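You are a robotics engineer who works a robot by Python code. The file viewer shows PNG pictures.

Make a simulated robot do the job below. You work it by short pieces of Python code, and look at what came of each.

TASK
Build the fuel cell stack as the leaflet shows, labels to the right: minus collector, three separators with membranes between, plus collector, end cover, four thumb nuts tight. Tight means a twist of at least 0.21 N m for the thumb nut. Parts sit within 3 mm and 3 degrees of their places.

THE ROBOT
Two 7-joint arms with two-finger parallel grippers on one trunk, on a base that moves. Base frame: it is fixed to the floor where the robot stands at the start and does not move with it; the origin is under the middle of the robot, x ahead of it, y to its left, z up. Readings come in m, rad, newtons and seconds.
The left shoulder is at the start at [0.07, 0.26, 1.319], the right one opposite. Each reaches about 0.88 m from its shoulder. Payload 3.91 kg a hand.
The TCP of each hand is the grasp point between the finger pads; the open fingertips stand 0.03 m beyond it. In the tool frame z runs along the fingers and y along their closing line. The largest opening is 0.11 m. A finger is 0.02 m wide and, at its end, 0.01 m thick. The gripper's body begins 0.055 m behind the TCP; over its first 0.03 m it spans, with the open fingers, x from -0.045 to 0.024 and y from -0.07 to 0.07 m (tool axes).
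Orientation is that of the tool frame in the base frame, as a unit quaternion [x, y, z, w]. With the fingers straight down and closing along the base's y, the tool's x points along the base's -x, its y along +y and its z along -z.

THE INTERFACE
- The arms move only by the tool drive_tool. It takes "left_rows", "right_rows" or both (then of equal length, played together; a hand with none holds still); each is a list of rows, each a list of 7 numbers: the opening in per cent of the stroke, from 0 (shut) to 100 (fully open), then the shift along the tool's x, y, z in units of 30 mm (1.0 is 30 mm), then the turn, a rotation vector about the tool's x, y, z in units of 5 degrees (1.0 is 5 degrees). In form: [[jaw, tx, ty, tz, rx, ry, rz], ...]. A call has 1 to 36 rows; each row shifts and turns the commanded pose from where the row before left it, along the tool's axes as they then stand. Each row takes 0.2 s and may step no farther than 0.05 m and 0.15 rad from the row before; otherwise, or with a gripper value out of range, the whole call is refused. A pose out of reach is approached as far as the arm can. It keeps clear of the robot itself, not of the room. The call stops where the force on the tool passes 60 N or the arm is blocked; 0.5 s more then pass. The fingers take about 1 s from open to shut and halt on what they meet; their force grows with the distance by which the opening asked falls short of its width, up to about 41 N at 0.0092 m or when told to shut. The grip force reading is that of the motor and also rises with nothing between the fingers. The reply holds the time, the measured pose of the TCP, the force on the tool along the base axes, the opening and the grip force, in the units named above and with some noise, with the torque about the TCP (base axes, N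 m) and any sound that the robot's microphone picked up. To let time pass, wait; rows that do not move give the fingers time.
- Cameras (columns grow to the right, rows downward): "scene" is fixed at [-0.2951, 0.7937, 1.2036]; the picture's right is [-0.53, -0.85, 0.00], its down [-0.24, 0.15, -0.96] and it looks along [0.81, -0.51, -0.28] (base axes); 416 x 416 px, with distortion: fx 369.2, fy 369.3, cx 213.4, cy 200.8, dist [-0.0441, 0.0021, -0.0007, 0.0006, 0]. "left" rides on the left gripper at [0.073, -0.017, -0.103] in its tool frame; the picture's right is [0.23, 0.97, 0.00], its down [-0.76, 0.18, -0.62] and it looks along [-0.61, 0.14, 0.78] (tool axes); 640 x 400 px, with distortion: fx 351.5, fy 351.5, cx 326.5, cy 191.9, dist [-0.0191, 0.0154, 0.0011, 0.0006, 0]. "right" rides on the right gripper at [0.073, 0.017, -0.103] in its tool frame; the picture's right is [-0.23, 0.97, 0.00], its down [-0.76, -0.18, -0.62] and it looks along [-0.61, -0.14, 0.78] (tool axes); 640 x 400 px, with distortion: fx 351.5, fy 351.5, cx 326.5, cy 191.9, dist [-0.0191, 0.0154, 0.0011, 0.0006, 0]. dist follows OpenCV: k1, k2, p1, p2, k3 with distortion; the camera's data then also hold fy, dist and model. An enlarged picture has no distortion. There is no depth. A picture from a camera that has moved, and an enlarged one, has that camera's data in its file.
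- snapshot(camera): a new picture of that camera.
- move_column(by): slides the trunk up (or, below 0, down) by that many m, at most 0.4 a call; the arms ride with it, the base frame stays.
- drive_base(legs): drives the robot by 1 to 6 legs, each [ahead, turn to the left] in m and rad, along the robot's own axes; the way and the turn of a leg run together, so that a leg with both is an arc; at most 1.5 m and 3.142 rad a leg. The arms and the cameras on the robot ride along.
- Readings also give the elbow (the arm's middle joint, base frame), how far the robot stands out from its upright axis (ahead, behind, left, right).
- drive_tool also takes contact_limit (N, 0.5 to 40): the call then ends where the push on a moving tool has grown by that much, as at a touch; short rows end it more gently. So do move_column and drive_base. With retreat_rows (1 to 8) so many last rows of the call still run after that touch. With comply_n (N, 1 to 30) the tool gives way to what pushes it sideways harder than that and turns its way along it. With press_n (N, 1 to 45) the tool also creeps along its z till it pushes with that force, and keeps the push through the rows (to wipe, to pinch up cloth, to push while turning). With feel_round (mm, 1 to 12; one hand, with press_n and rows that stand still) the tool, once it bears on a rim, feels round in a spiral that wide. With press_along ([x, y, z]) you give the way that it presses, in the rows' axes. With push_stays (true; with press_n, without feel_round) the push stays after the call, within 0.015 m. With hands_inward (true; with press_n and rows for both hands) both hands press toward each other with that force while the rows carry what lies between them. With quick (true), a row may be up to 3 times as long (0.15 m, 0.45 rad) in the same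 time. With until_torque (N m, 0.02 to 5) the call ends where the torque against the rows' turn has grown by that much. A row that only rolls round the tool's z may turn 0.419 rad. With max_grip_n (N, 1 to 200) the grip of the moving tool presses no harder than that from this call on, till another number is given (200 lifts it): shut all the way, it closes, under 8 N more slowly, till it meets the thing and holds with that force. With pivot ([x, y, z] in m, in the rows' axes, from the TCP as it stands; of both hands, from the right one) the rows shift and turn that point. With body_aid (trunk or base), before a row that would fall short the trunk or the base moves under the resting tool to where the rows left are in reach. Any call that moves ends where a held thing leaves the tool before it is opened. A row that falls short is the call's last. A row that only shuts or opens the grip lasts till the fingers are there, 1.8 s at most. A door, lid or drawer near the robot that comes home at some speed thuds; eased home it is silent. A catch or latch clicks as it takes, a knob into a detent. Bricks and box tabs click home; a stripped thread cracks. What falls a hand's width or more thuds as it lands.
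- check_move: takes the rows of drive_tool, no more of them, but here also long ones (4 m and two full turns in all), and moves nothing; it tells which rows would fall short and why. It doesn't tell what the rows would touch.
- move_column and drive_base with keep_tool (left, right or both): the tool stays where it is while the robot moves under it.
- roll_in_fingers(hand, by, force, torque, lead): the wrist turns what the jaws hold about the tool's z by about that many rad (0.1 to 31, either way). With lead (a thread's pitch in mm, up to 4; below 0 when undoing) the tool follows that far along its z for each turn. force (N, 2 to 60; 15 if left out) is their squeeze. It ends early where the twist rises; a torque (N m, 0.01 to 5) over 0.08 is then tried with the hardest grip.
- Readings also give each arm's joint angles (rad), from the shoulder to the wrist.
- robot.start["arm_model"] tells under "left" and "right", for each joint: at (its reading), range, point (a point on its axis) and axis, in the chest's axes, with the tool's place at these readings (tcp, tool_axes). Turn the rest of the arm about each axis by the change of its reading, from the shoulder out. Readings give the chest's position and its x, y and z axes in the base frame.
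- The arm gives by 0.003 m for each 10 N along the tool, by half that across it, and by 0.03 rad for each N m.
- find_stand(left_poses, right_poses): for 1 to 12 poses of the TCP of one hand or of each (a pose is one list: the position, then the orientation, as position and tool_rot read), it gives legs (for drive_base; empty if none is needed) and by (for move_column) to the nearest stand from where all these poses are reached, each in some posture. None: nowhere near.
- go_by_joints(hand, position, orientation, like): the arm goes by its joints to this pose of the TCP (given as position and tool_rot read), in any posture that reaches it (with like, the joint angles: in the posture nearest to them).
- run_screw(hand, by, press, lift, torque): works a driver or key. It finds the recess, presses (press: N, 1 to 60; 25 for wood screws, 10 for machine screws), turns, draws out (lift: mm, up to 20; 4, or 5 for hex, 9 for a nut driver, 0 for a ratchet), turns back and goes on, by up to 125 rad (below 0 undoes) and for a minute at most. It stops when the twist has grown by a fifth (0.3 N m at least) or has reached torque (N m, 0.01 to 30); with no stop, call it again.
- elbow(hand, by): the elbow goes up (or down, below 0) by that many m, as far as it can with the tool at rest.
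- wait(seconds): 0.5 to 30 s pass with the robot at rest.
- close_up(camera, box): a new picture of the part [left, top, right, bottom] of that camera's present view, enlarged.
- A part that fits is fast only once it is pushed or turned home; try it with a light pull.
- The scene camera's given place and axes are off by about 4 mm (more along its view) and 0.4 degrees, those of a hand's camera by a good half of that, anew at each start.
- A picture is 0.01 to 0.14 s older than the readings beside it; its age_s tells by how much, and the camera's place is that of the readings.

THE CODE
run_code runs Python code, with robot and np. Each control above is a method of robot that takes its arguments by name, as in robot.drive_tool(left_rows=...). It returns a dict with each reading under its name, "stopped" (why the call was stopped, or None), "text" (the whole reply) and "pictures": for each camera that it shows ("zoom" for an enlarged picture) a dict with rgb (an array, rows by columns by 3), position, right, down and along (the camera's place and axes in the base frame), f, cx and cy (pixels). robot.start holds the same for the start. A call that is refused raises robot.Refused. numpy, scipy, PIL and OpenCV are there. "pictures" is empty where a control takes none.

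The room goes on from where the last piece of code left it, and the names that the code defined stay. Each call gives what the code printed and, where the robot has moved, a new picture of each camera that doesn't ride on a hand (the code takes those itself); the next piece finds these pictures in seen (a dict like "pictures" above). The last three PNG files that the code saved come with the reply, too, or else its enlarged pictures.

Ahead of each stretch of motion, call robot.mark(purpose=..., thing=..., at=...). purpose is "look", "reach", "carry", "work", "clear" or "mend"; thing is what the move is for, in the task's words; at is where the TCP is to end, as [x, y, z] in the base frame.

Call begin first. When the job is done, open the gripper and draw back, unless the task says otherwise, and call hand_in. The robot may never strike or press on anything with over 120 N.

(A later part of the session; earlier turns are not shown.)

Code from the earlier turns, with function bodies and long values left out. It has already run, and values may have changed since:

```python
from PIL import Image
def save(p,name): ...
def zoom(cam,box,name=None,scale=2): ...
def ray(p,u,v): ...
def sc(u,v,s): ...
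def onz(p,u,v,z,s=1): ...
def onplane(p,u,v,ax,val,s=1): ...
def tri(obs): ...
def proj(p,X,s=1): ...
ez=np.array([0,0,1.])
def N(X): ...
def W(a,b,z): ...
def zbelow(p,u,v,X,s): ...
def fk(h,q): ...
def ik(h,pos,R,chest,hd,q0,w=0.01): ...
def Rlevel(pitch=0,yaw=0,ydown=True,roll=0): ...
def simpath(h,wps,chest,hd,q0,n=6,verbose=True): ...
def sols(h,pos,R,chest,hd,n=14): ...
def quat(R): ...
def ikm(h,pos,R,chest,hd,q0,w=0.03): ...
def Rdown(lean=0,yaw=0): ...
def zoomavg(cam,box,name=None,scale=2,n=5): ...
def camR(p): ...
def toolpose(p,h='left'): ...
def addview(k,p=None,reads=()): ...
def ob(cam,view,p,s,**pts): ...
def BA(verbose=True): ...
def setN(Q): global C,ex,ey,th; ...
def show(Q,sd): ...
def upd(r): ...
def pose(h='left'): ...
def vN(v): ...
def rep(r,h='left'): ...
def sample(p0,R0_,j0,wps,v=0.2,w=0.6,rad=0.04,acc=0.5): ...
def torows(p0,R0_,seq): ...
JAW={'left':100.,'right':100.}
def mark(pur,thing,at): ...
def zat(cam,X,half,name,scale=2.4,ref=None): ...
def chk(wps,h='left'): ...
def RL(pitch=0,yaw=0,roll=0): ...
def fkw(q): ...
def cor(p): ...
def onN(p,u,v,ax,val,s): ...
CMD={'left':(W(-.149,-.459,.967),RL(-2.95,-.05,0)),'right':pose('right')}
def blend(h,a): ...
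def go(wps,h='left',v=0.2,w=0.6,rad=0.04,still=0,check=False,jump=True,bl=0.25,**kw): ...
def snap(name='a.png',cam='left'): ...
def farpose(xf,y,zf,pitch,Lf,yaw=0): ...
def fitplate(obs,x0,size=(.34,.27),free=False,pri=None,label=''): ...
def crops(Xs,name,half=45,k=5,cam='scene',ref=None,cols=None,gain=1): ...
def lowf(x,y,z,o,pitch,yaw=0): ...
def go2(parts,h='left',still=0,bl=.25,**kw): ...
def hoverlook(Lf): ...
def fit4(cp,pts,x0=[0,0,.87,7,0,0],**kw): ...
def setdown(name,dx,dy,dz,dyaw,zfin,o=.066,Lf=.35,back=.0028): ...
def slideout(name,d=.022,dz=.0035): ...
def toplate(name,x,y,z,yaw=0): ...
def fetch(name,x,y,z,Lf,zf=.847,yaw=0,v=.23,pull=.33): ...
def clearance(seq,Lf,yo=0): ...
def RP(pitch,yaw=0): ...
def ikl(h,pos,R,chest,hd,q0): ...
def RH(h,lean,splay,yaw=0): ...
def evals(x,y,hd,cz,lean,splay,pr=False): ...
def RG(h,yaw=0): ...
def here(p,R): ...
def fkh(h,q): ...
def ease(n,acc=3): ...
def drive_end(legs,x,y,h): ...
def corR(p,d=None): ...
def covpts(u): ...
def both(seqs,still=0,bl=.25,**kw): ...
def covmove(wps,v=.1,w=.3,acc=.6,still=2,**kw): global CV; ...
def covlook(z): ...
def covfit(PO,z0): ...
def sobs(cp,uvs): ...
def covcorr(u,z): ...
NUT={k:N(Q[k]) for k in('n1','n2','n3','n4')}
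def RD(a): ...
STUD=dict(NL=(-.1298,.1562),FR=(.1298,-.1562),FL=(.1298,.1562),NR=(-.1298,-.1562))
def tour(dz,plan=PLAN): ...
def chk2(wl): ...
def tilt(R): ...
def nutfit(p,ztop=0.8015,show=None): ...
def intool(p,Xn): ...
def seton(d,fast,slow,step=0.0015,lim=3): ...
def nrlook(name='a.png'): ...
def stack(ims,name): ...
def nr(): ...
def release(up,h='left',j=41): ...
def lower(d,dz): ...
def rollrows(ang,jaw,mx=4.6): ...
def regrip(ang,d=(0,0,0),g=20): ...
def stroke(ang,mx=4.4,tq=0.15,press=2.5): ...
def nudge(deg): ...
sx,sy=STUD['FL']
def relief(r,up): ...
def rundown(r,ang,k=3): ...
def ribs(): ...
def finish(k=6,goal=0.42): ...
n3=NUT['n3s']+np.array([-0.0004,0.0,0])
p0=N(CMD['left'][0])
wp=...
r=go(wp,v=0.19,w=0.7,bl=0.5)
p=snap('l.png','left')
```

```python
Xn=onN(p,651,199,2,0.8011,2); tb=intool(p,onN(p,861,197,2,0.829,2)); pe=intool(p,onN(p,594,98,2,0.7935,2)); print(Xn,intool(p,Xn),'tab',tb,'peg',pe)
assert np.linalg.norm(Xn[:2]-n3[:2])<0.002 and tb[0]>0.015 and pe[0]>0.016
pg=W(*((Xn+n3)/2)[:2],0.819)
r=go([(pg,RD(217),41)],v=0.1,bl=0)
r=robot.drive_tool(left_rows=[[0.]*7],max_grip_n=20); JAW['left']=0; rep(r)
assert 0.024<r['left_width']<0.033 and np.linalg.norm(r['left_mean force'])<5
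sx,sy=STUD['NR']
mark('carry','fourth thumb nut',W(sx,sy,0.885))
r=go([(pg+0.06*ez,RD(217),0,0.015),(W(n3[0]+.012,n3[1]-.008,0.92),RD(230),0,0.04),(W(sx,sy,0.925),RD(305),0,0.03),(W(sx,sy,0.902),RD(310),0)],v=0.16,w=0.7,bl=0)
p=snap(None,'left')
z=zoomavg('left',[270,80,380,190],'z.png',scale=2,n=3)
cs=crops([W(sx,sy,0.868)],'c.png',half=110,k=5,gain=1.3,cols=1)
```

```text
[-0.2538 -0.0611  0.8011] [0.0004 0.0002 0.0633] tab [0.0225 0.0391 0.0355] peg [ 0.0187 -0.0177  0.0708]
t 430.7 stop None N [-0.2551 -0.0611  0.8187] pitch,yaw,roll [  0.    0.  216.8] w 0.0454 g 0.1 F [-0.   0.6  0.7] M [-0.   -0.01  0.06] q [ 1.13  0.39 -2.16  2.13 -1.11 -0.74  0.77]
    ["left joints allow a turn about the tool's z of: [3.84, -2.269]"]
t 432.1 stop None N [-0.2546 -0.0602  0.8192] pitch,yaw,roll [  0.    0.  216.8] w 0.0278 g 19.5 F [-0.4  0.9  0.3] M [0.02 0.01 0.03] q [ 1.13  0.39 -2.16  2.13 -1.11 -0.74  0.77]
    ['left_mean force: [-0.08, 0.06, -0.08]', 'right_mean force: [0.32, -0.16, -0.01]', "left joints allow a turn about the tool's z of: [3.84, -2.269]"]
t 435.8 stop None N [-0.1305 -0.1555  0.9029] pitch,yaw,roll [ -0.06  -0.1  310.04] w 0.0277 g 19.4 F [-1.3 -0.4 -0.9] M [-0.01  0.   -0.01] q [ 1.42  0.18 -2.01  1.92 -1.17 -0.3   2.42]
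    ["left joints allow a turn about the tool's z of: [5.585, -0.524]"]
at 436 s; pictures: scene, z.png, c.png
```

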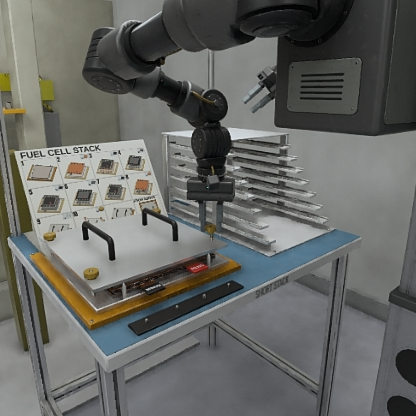

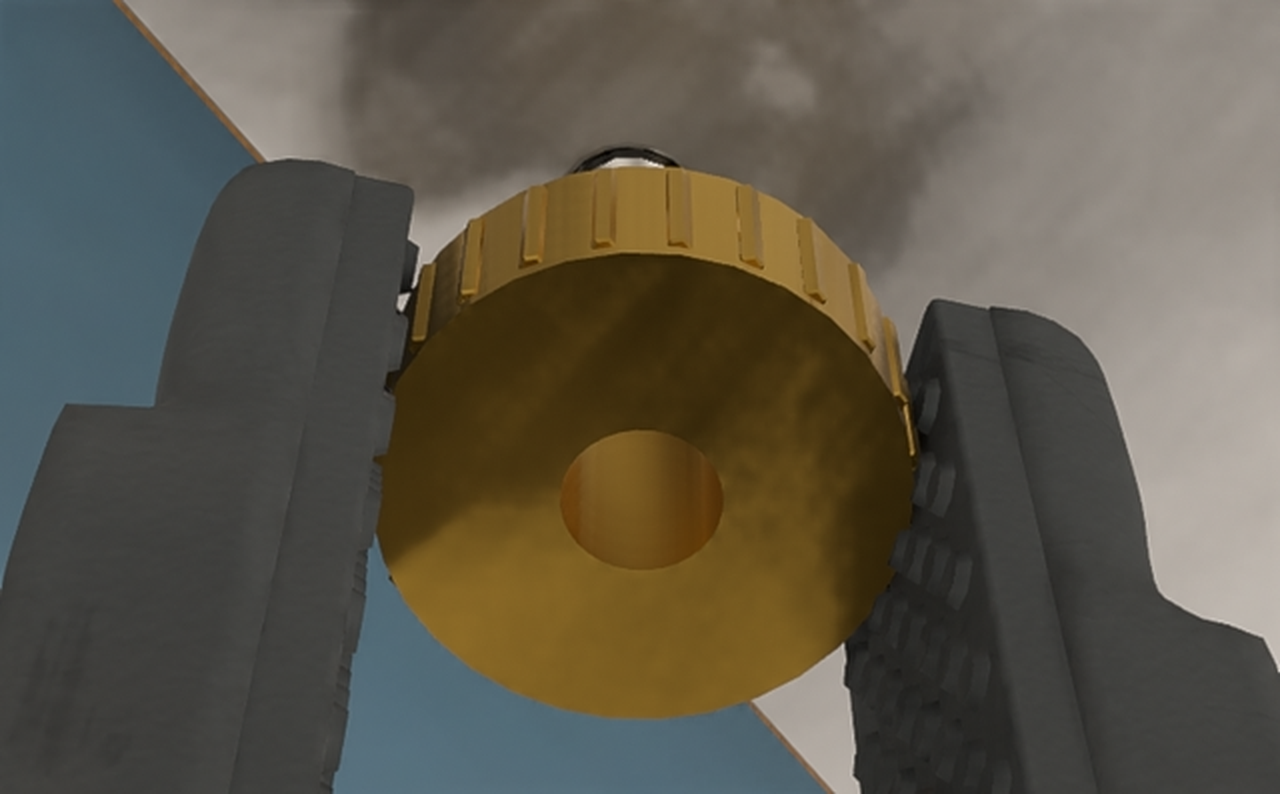

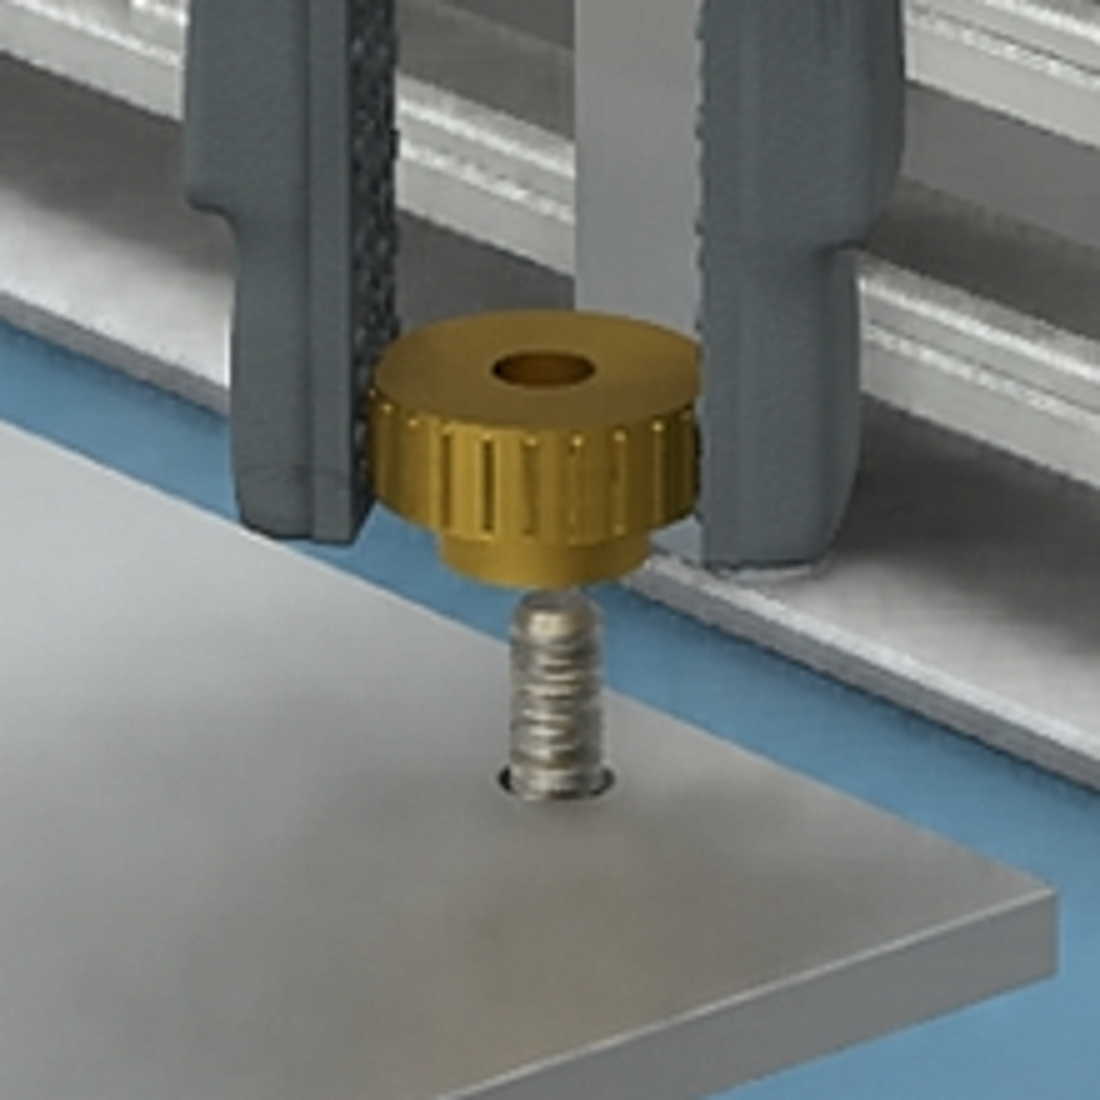

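```python
c=cs[0]
Xn,e_=tri([(cor(c),543,369,5),(cor(z),642,499,2)]); Xn=N(Xn); print('nut',Xn,e_,intool(p,Xn))
for zz in (0.884,0.885,0.886): print('nut',onN(z,642,499,2,zz,2), np.linalg.norm(onN(z,376,505,2,zz,2)-onN(z,913,490,2,zz,2)))
print('stud scene',onN(c,555,603,2,0.8632,5))
for x_ in (-0.128,-0.13,-0.132): print(onN(c,543,369,0,x_,5),onN(c,555,603,0,x_,5))
print('stud hand',onN(z,630,216,2,0.8475,2),'hole front',onN(z,630,147,2,0.8475,2), N(tri([(cor(c),557,778,5),(cor(z),630,216,2)])[0]))
print('tcp',N(toolpose(p)[0]))
```

```text
nut [-0.1295 -0.1558  0.8842] [0.0004 0.0004] [-0.0002  0.0007  0.018 ]
nut [-0.1296 -0.1562  0.884 ] 0.029302036250209915
nut [-0.1301 -0.1558  0.885 ] 0.029053527859683327
nut [-0.1306 -0.1555  0.886 ] 0.028805019469156715
stud scene [-0.1297 -0.1565  0.8632]
[-0.128  -0.1565  0.8837] [-0.128  -0.1579  0.8623]
[-0.13   -0.1548  0.8846] [-0.13   -0.1562  0.8634]
[-0.132  -0.1532  0.8856] [-0.132  -0.1545  0.8644]
stud hand [-0.1294 -0.1574  0.8475] hole front [-0.1333 -0.1545  0.8475] [-0.1291 -0.1574  0.8469]
tcp [-0.1302 -0.1561  0.9023]
at 436 s; pictures: none, as the robot has not moved
```

```python
r=lower((0.0003,-0.0012),0.004)
r=robot.drive_tool(left_rows=[[0.]*7]*6,press_n=4); rep(r); blend('left',1)
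assert N(pose('left')[0])[2]<0.892
mark('work','fourth thumb nut',W(sx,sy,0.881))
rows=[[0.]*7]*1+rollrows(305,0,4.0)
assert robot.check_move(left_rows=rows)['text'].startswith('every')
r=robot.drive_tool(left_rows=rows,press_n=4,until_torque=0.2); rep(r); blend('left',1)
z=zoomavg('left',[270,80,380,190],'z.png',scale=2,n=3)
```

```text
t 436.6 stop None N [-0.1297 -0.1577  0.8978] pitch,yaw,roll [ -0.1    0.06 310.04] w 0.0277 g 19.1 F [-0.4 -0.5  0. ] M [ 0.    0.   -0.01] q [ 1.41  0.17 -2.02  1.91 -1.17 -0.3   2.41]
    ["left joints allow a turn about the tool's z of: [5.585, -0.524]"]
t 438.3 stop None N [-0.1293 -0.1572  0.8896] pitch,yaw,roll [ -0.06  -0.1  310.04] w 0.0277 g 19.3 F [ 0.9  0.8 -0.5] M [-0.03  0.    0.  ] q [ 1.4   0.17 -2.02  1.89 -1.16 -0.31  2.4 ]
    ['left_mean force: [0.17, 0.25, -0.71]', 'right_mean force: [0.08, 0.11, 0.04]', "left joints allow a turn about the tool's z of: [5.585, -0.698]"]
t 442.3 stop None N [-0.1302 -0.1554  0.8831] pitch,yaw,roll [ 0.11 -0.    5.06] w 0.0277 g 19.0 F [0.6 1.2 3.5] M [-0.03  0.02  0.06] q [ 1.66 -0.06 -2.5   1.92 -0.65 -0.2  -2.78]
    ["left joints allow a turn about the tool's z of: [0.175, -5.934]"]
at 442 s; pictures: scene, z.png
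```

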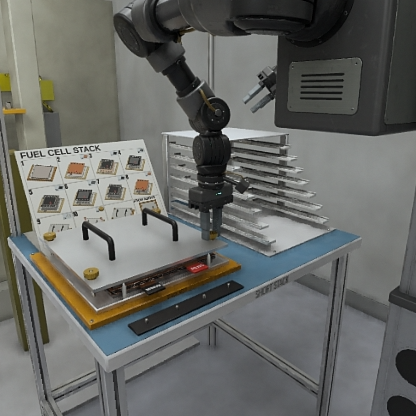

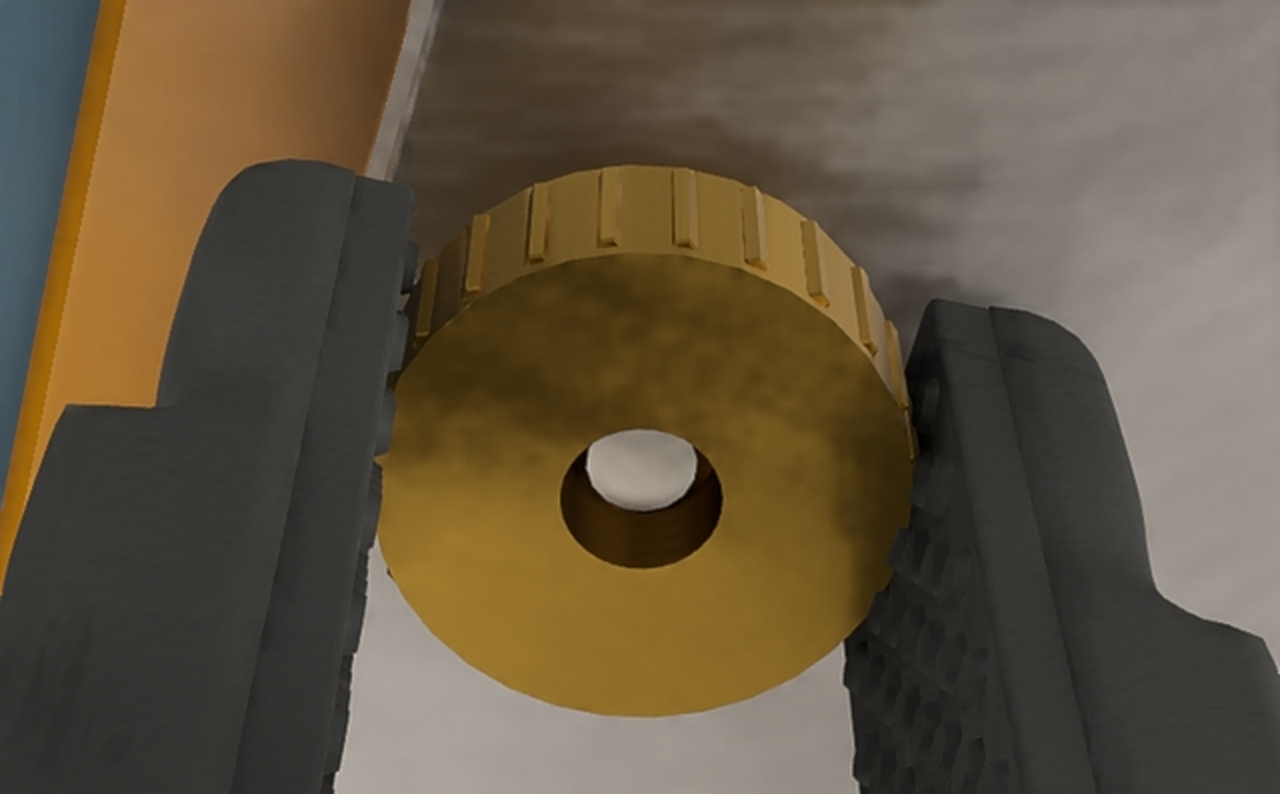

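```python
r=rundown(r,310)
assert not r['stopped']
r=regrip(215,relief(r,0.0007),200)
r=stroke(175,1.6,0.2,2)
z=zoomavg('left',[270,80,380,190],'l.png',scale=2,n=3)
assert r['stopped']
r=finish(goal=0.38)
```

```text
t 447.4 stop None N [-0.1306 -0.1559  0.8828] pitch,yaw,roll [  0.15  -0.21 315.15] w 0.0281 g 19.3 F [ 1.9 -0.5  0.1] M [ 0.    0.01 -0.04] q [ 1.33  0.2  -1.94  1.87 -1.23 -0.35  2.45]
    ["left joints allow a turn about the tool's z of: [5.585, -0.524]"]
t 451.1 stop None N [-0.1289 -0.1574  0.8823] pitch,yaw,roll [ 0.23 -0.01  4.83] w 0.0277 g 17.6 F [1.7 3.3 3.6] M [-0.02 -0.03  0.03] q [ 1.61 -0.01 -2.42  1.91 -0.74 -0.22 -2.82]
    ["left joints allow a turn about the tool's z of: [0.175, -5.934]"]
t 456.4 stop None N [-0.1292 -0.1578  0.8822] pitch,yaw,roll [  0.2   -0.1  314.79] w 0.0286 g 19.4 F [ 1.6 -1.6  0.7] M [-0.02  0.02 -0.08] q [ 1.34  0.19 -1.97  1.87 -1.21 -0.35  2.45]
    ["left joints allow a turn about the tool's z of: [5.585, -0.524]"]
t 460.2 stop None N [-0.1295 -0.1567  0.8807] pitch,yaw,roll [ 0.11 -0.    4.7 ] w 0.0286 g 19.6 F [ 2.7 -0.2  0.9] M [ 0.07 -0.04  0.04] q [ 1.62 -0.03 -2.46  1.91 -0.7  -0.21 -2.81]
    ["left joints allow a turn about the tool's z of: [0.175, -5.934]"]
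t 465.4 stop None N [-0.1297 -0.1569  0.8808] pitch,yaw,roll [  0.05  -0.15 314.89] w 0.028 g 19.3 F [-0.4 -0.4 -0.1] M [ 0.02 -0.   -0.04] q [ 1.31  0.2  -1.93  1.86 -1.24 -0.36  2.43]
    ["left joints allow a turn about the tool's z of: [5.585, -0.524]"]
t 469.1 stop None N [-0.1299 -0.1569  0.8789] pitch,yaw,roll [ 0.11 -0.    4.59] w 0.0279 g 18.9 F [-0.1  0.   0. ] M [-0.02  0.01  0.04] q [ 1.61 -0.01 -2.43  1.9  -0.73 -0.22 -2.83]
    ["left joints allow a turn about the tool's z of: [0.175, -5.934]"]
t 473.0 stop None N [-0.13   -0.157   0.8791] pitch,yaw,roll [ -0.03   0.11 220.03] w 0.0271 g 41.4 F [0.  0.1 0.2] M [ 0.08 -0.    0.06] q [ 1.31  0.2  -1.92  1.86 -1.25 -0.36  0.78]
    ["left joints allow a turn about the tool's z of: [3.84, -2.269]"]
t 477.7 stop stopped in row 21 (left hand): the torque grew by the amount asked; the commanded pose is now the measured one N [-0.13   -0.1571  0.8786] pitch,yaw,roll [ 0.    0.   67.08] w 0.0271 g 40.9 F [ 0.1 -0.5 -0.3] M [ 0.04  0.18 -0.28] q [ 1.46  0.12 -2.16  1.88 -1.02 -0.28 -1.83]
    ["left joints allow a turn about the tool's z of: [1.222, -4.887]", 'stopped in row 21 (left hand): the torque grew by the amount asked; the commanded pose is now the measured one']
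t 478.4 stop None N [-0.13   -0.1571  0.8786] pitch,yaw,roll [-0.05  0.1  62.56] w 0.0271 g 40.9 F [-1.   0.2  2.2] M [-0.01 -0.02  0.42] q [ 1.46  0.12 -2.17  1.88 -1.01 -0.28 -1.9 ]
    ["left joints allow a turn about the tool's z of: [1.222, -5.061]"]
at 478 s; pictures: scene, l.png, z.png, c.png
```

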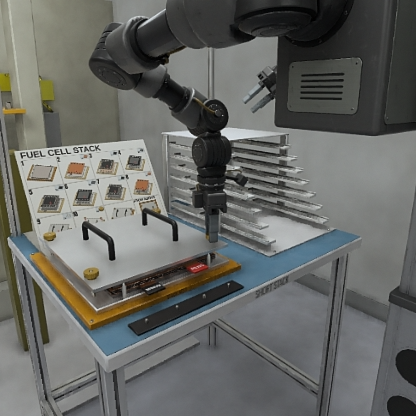

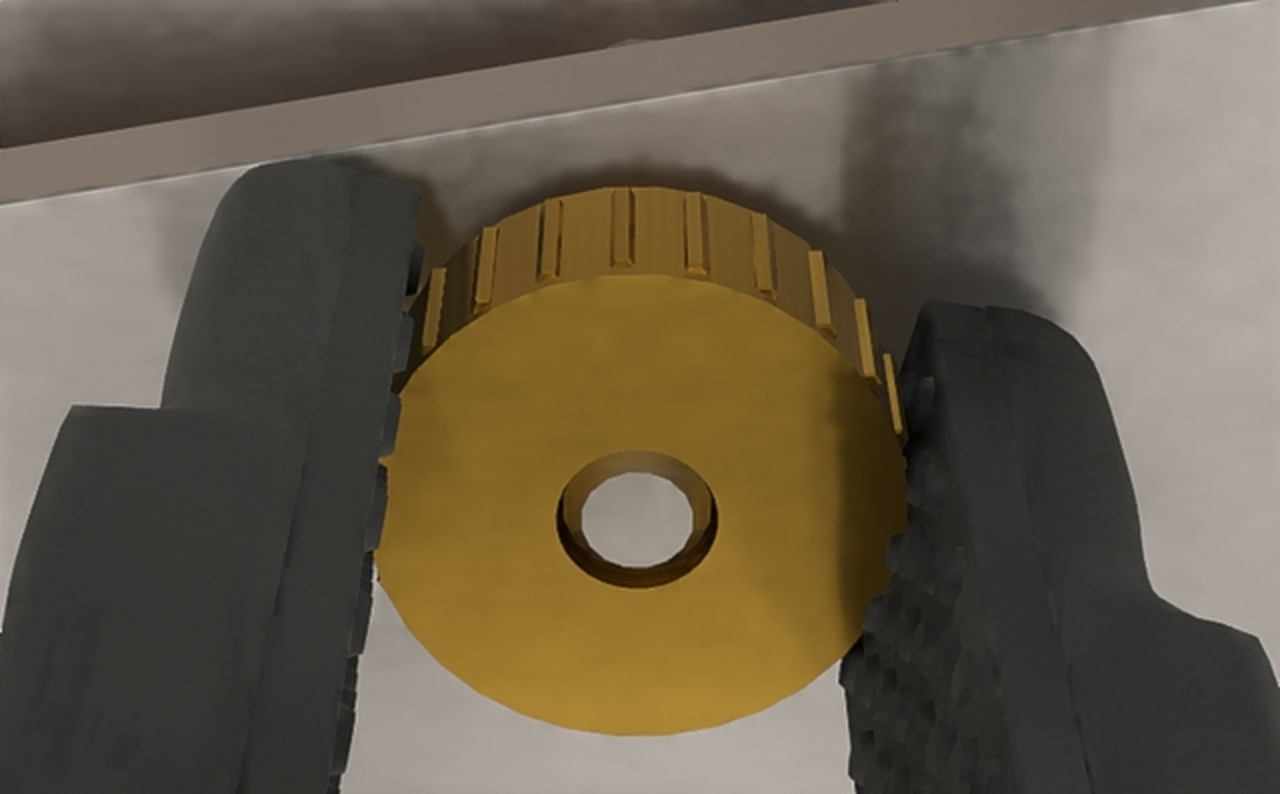

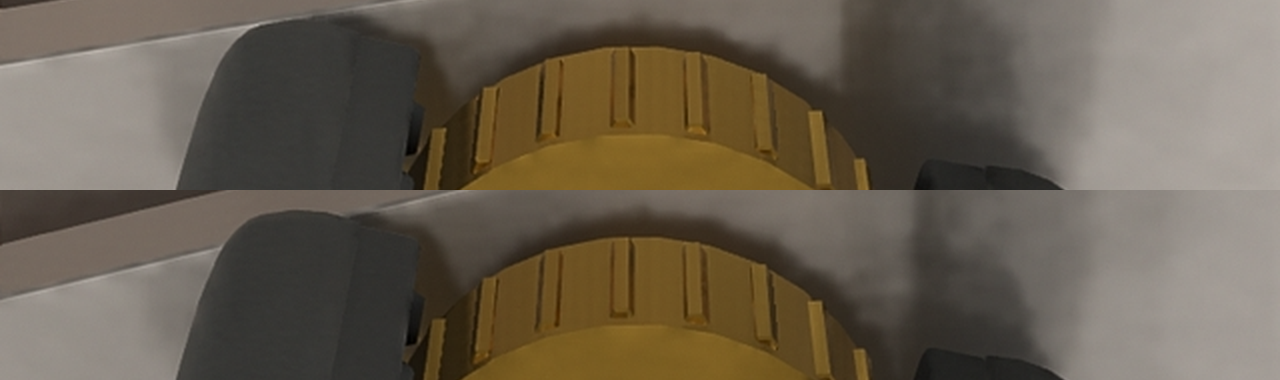

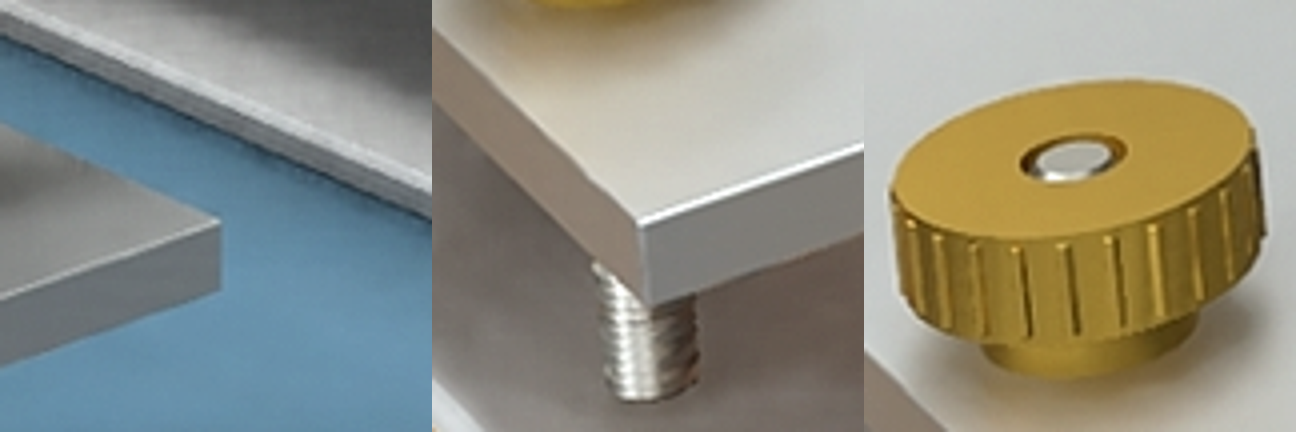

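```python
r=nudge(4)
mark('clear','fourth thumb nut',W(sx,sy,0.92))
release(0)
sx,sy=STUD['NL']
mark('reach','first thumb nut',W(sx,sy,0.880))
p0=N(CMD['left'][0])
wp=[(W(p0[0],p0[1],0.935),RD(70),41,0.025),(W(-0.135,0,0.955),RD(130),41,0.1),(W(sx+.0005,sy-.0003,0.945),RD(180),41,0.03),(W(sx+.0005,sy-.0003,0.880),RD(180),41)]
seq=sample(*CMD['left'],41,wp,0.18,0.7)
def hclear(seq):
    best=1
    for pp,R_,j in seq:
        for s_ in (-1,1):
            for tx in (-.011,.011):
                for ty,tz in ((.022,.03),(.034,.03),(.036,.01),(.042,0.0)):
                    X=N(pp+R_@np.array([tx,s_*ty,tz]))
                    d=np.array([max(abs(X[0])-.09,0),max(abs(abs(X[1])-.0856)-.008,0),max(X[2]-.903,0)]); best=min(best,np.linalg.norm(d))
    return best
print(hclear(seq)); assert hclear(seq)>0.012
r=go(wp,v=0.18,w=0.7,bl=0.5)
p=snap('l.png','left')
```

```text
t 479.0 stop None N [-0.1301 -0.1571  0.8786] pitch,yaw,roll [-0.15  0.06 58.62] w 0.0274 g 40.8 F [0.1 0.4 0.7] M [-0.02 -0.01  0.5 ] q [ 1.46  0.12 -2.18  1.88 -1.   -0.28 -1.97]
    ["left joints allow a turn about the tool's z of: [1.047, -5.061]"]
t 479.7 stop None N [-0.13   -0.1574  0.8784] pitch,yaw,roll [-0.1   0.21 57.54] w 0.0454 g 0.1 F [-0.4  0.3 -0.8] M [ 0.01  0.02 -0.02] q [ 1.47  0.11 -2.18  1.88 -1.   -0.28 -1.99]
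    ['left_mean force: [0.03, 0.15, -0.16]', 'right_mean force: [-0.01, -0.17, 0.24]', "left joints allow a turn about the tool's z of: [1.047, -5.061]"]
0.013342396201821385
t 484.0 stop None N [-0.1304  0.1568  0.8798] pitch,yaw,roll [  0.09  -0.35 180.34] w 0.0454 g 0.0 F [ 0.4 -0.3  0.2] M [-0.02  0.01 -0.01] q [ 1.43  1.01 -2.13  1.93 -0.94 -0.3  -0.72]
    ["left joints allow a turn about the tool's z of: [2.269, -3.665]"]
at 484 s; pictures: scene, l.png
```

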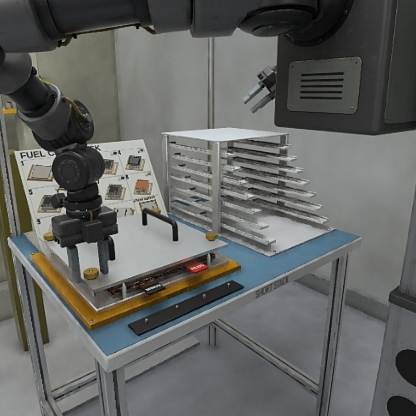

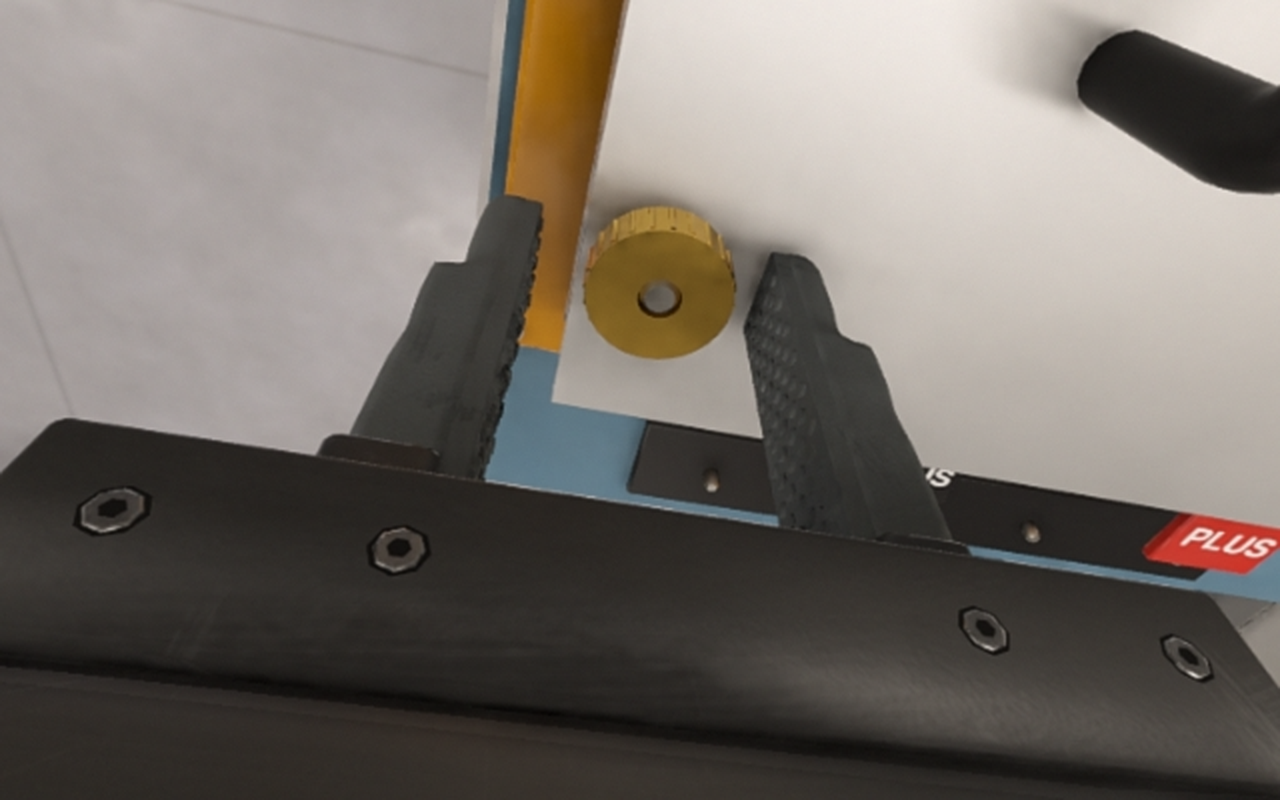

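```python
mark('work','first thumb nut',W(sx,sy,0.880))
r=robot.drive_tool(left_rows=[[33.,0.0008/.03,0.0009/.03,0,0,0,0],[0.]*7],max_grip_n=200); rep(r); JAW['left']=0
r=finish(k=6,goal=0.45)
```

```text
t 484.7 stop None N [-0.1294  0.1562  0.8804] pitch,yaw,roll [  0.09  -0.35 180.34] w 0.0275 g 41.0 F [-0.2 -2.2  0. ] M [ 0.06  0.06 -0.03] q [ 1.43  1.01 -2.13  1.93 -0.94 -0.29 -0.71]
    ["left joints allow a turn about the tool's z of: [2.269, -3.665]"]
t 485.5 stop None N [-0.1293  0.1562  0.8804] pitch,yaw,roll [  0.19  -0.37 175.06] w 0.0275 g 40.9 F [ 2.4 -2.6  0.4] M [-0.21  0.1   0.44] q [ 1.43  1.   -2.13  1.93 -0.94 -0.29 -0.8 ]
    ["left joints allow a turn about the tool's z of: [2.269, -3.84]"]
t 486.1 stop None N [-0.1291  0.156   0.8804] pitch,yaw,roll [ -0.04  -0.23 169.56] w 0.0271 g 41.2 F [ 0.2 -0.5  0.7] M [-0.01  0.01  0.57] q [ 1.44  1.   -2.14  1.93 -0.94 -0.29 -0.9 ]
    ["left joints allow a turn about the tool's z of: [2.094, -4.014]"]
at 486 s; pictures: scene, z.png, c.png
```

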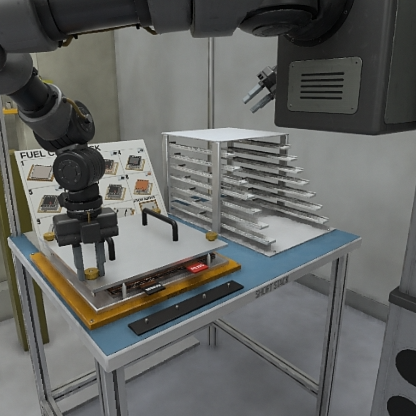

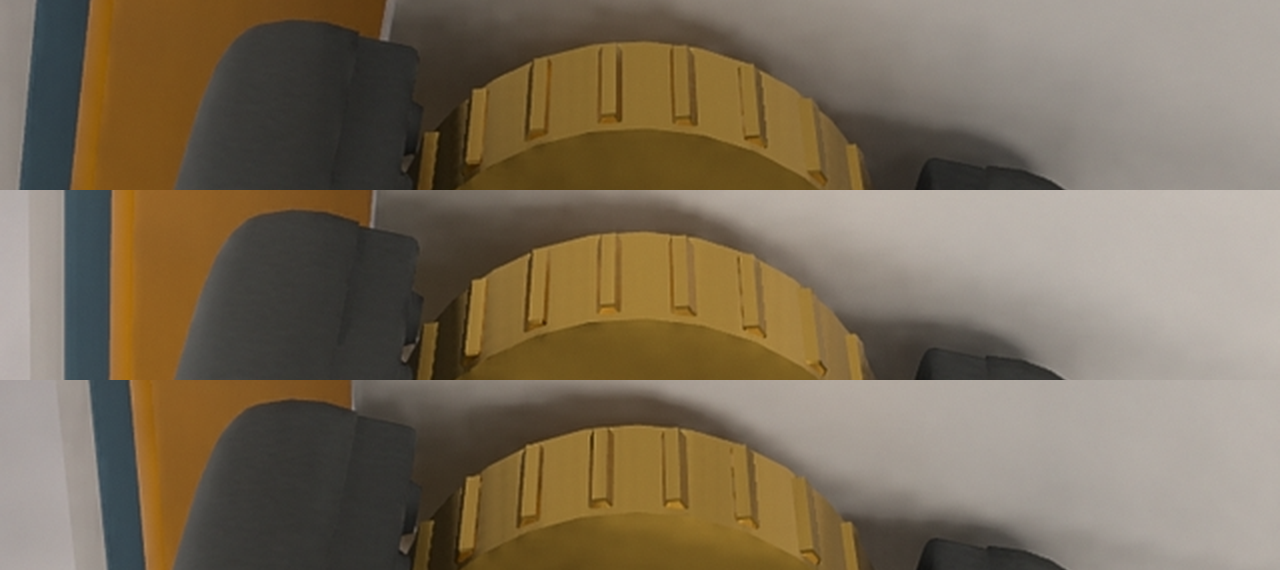

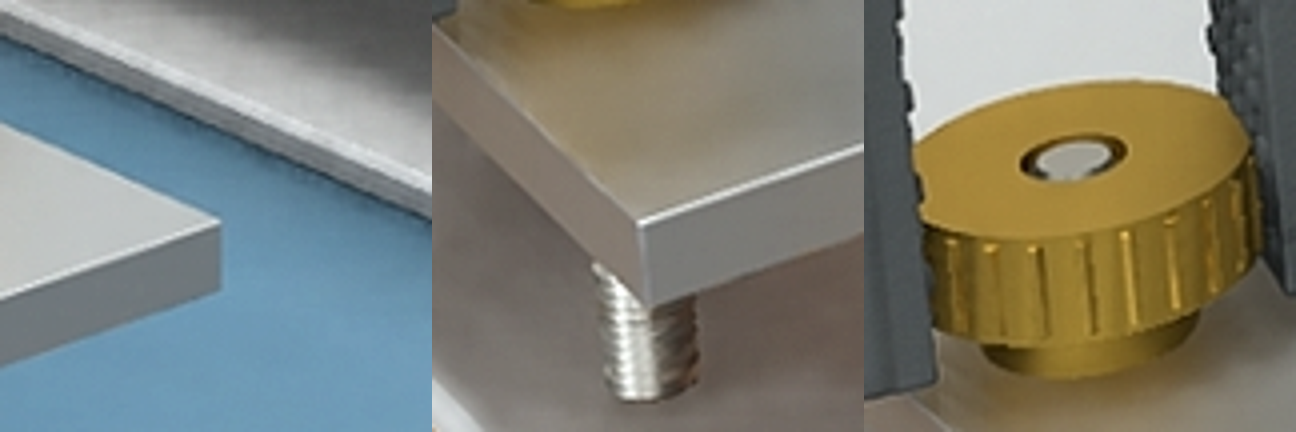

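```python
mark('clear','first thumb nut',W(sx,sy,0.95))
release(0)
sx,sy=STUD['FR']
mark('reach','second thumb nut',W(sx,sy,0.880))
p0=N(CMD['left'][0])
wp=[(W(p0[0],p0[1],0.96),RD(170),41,0.035),(W(sx,sy-.0004,0.96),RD(181),41,0.035),(W(sx,sy-.0004,0.8805),RD(181),41)]
seq=sample(*CMD['left'],41,wp,0.18,0.7); print(hclear(seq)); assert hclear(seq)>0.012
r=go(wp,v=0.18,w=0.7,bl=0.5)
p=snap('l.png','left')
```

```text
t 486.8 stop None N [-0.1289  0.1561  0.8802] pitch,yaw,roll [ -0.15  -0.21 168.41] w 0.0457 g 0.1 F [0.6 0.  0.4] M [ 0.04 -0.02  0.02] q [ 1.44  1.   -2.14  1.93 -0.94 -0.29 -0.92]
    ['left_mean force: [0.04, -0.35, -0.02]', 'right_mean force: [0.07, 0.13, 0.05]', "left joints allow a turn about the tool's z of: [2.094, -4.014]"]
0.026999893010207
t 491.6 stop None N [ 0.1269 -0.1588  0.8824] pitch,yaw,roll [  0.02   0.23 180.57] w 0.0457 g 0.0 F [-0.6  1.   0.2] M [-0.01 -0.02  0.  ] q [ 1.34 -0.24 -2.4   0.38 -0.99  0.58 -0.66]
    ["left joints allow a turn about the tool's z of: [2.618, -3.665]"]
at 492 s; pictures: scene, l.png
```

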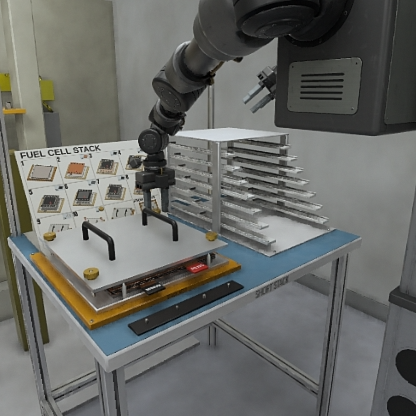

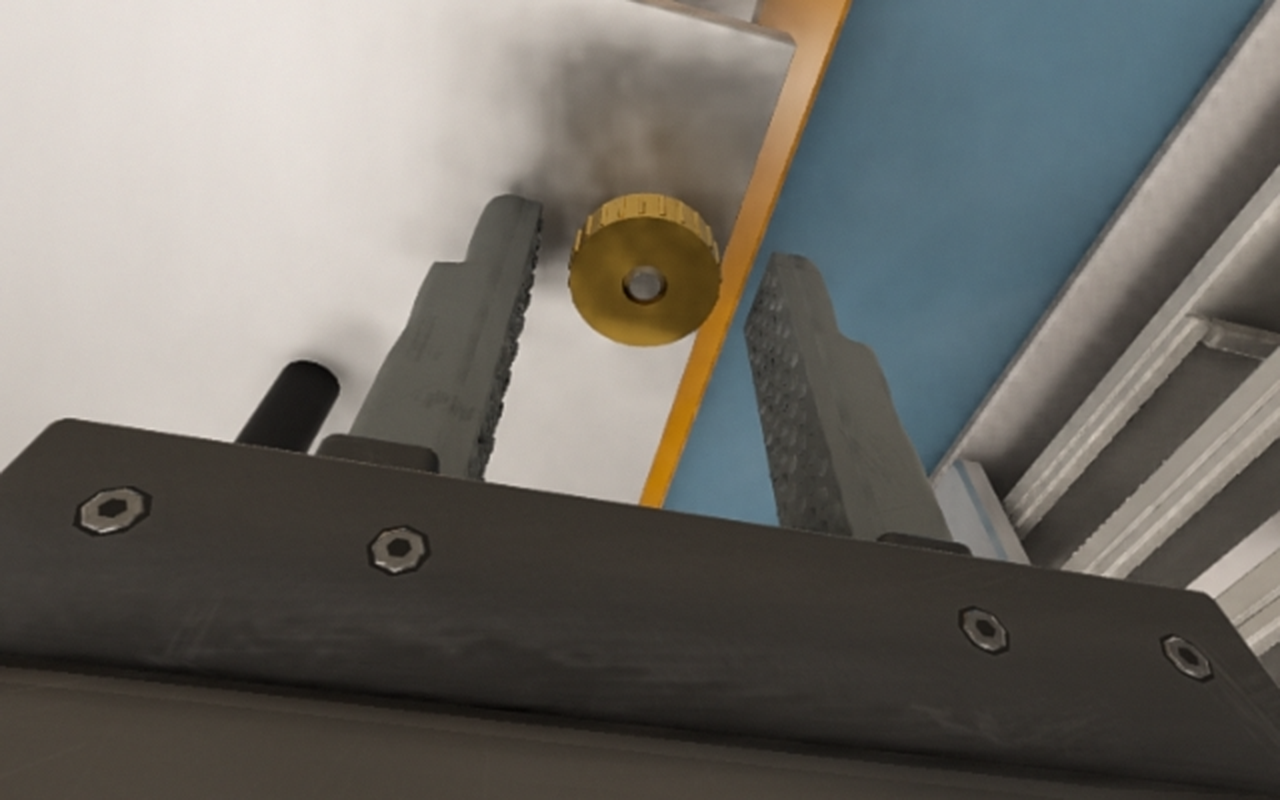

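```python
mark('work','second thumb nut',W(sx,sy,0.880))
r=robot.drive_tool(left_rows=[[36.,0.0024/.03,-0.0017/.03,0.0016/.03,0,0,0],[0.]*7],max_grip_n=200); rep(r); JAW['left']=0
ims=[ribs()]
r=nudge(3); ims.append(ribs())
stack(ims,'z.png')
```

```text
t 492.3 stop None N [ 0.1296 -0.1571  0.8812] pitch,yaw,roll [  0.33  -0.25 180.68] w 0.0271 g 41.0 F [-2.4  1.3  1.8] M [-0.07  0.07  0.01] q [ 1.34 -0.24 -2.41  0.37 -0.98  0.6  -0.66]
    ["left joints allow a turn about the tool's z of: [2.618, -3.665]"]
t 492.9 stop None N [ 0.1301 -0.1571  0.8812] pitch,yaw,roll [  0.32  -0.26 178.73] w 0.0275 g 40.8 F [ 0.9 -3.7  2.1] M [-0.03  0.02  0.49] q [ 1.34 -0.23 -2.41  0.38 -0.97  0.59 -0.69]
    ["left joints allow a turn about the tool's z of: [2.443, -3.665]"]
at 493 s; pictures: scene, z.png
```

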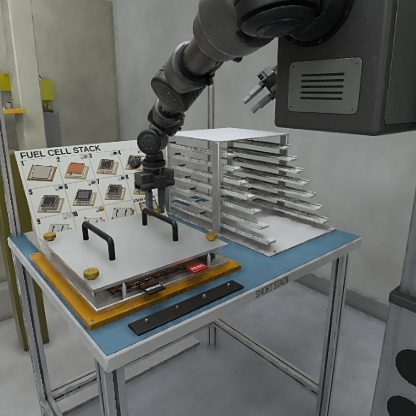

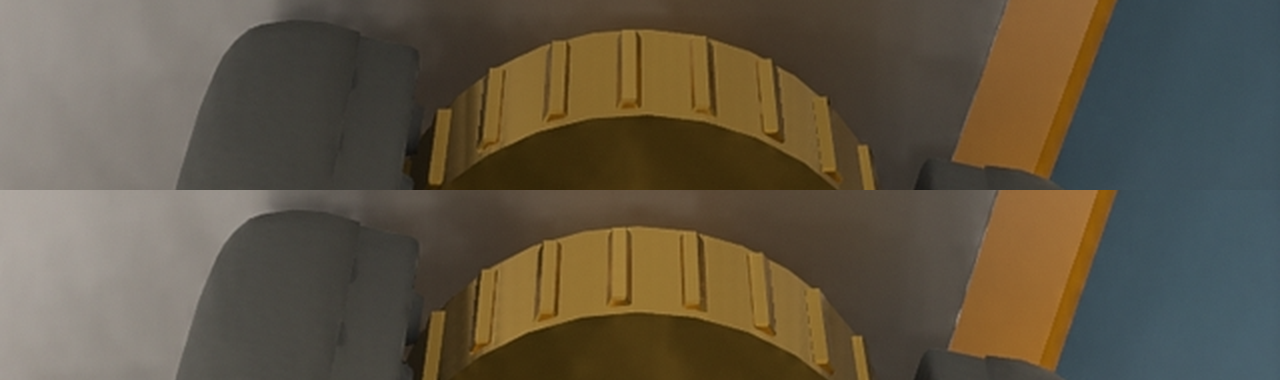

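```python
end=W(-0.03,-0.08,1.06)
mark('clear','fuel cell stack',end)
release(0)
p0=N(CMD['left'][0])
r=go([(W(p0[0],p0[1],0.98),RD(178),41,0.05),(end,RD(178),41)],v=0.18,w=0.7,bl=1)
zs=zoomavg('scene',[25,160,245,340],'a.png',scale=3,n=4)
cs=crops([W(*STUD[k],0.857) for k in ('FL','FR','NL','NR')],'c.png',half=75,k=4,gain=1.3,cols=2)
p=snap('l.png','left')
```

```text
t 494.6 stop None N [ 0.1308 -0.1579  0.8809] pitch,yaw,roll [  0.33  -0.15 177.69] w 0.0452 g 0.0 F [0.5 0.5 0.3] M [ 0.02 -0.01 -0.04] q [ 1.34 -0.24 -2.43  0.38 -0.96  0.6  -0.7 ]
    ['left_mean force: [0.01, -0.15, -0.04]', 'right_mean force: [0.01, -0.02, -0.12]', "left joints allow a turn about the tool's z of: [2.443, -3.665]"]
t 497.1 stop None N [-0.0307 -0.0787  1.0597] pitch,yaw,roll [  0.25   0.21 178.16] w 0.0452 g 0.0 F [-0.2  0.2  0.3] M [-0.01 -0.02 -0.01] q [ 1.8   0.39 -1.96  1.9  -1.22  0.1  -0.11]
    ["left joints allow a turn about the tool's z of: [2.967, -3.142]"]
at 497 s; pictures: scene, a.png, c.png, l.png
```

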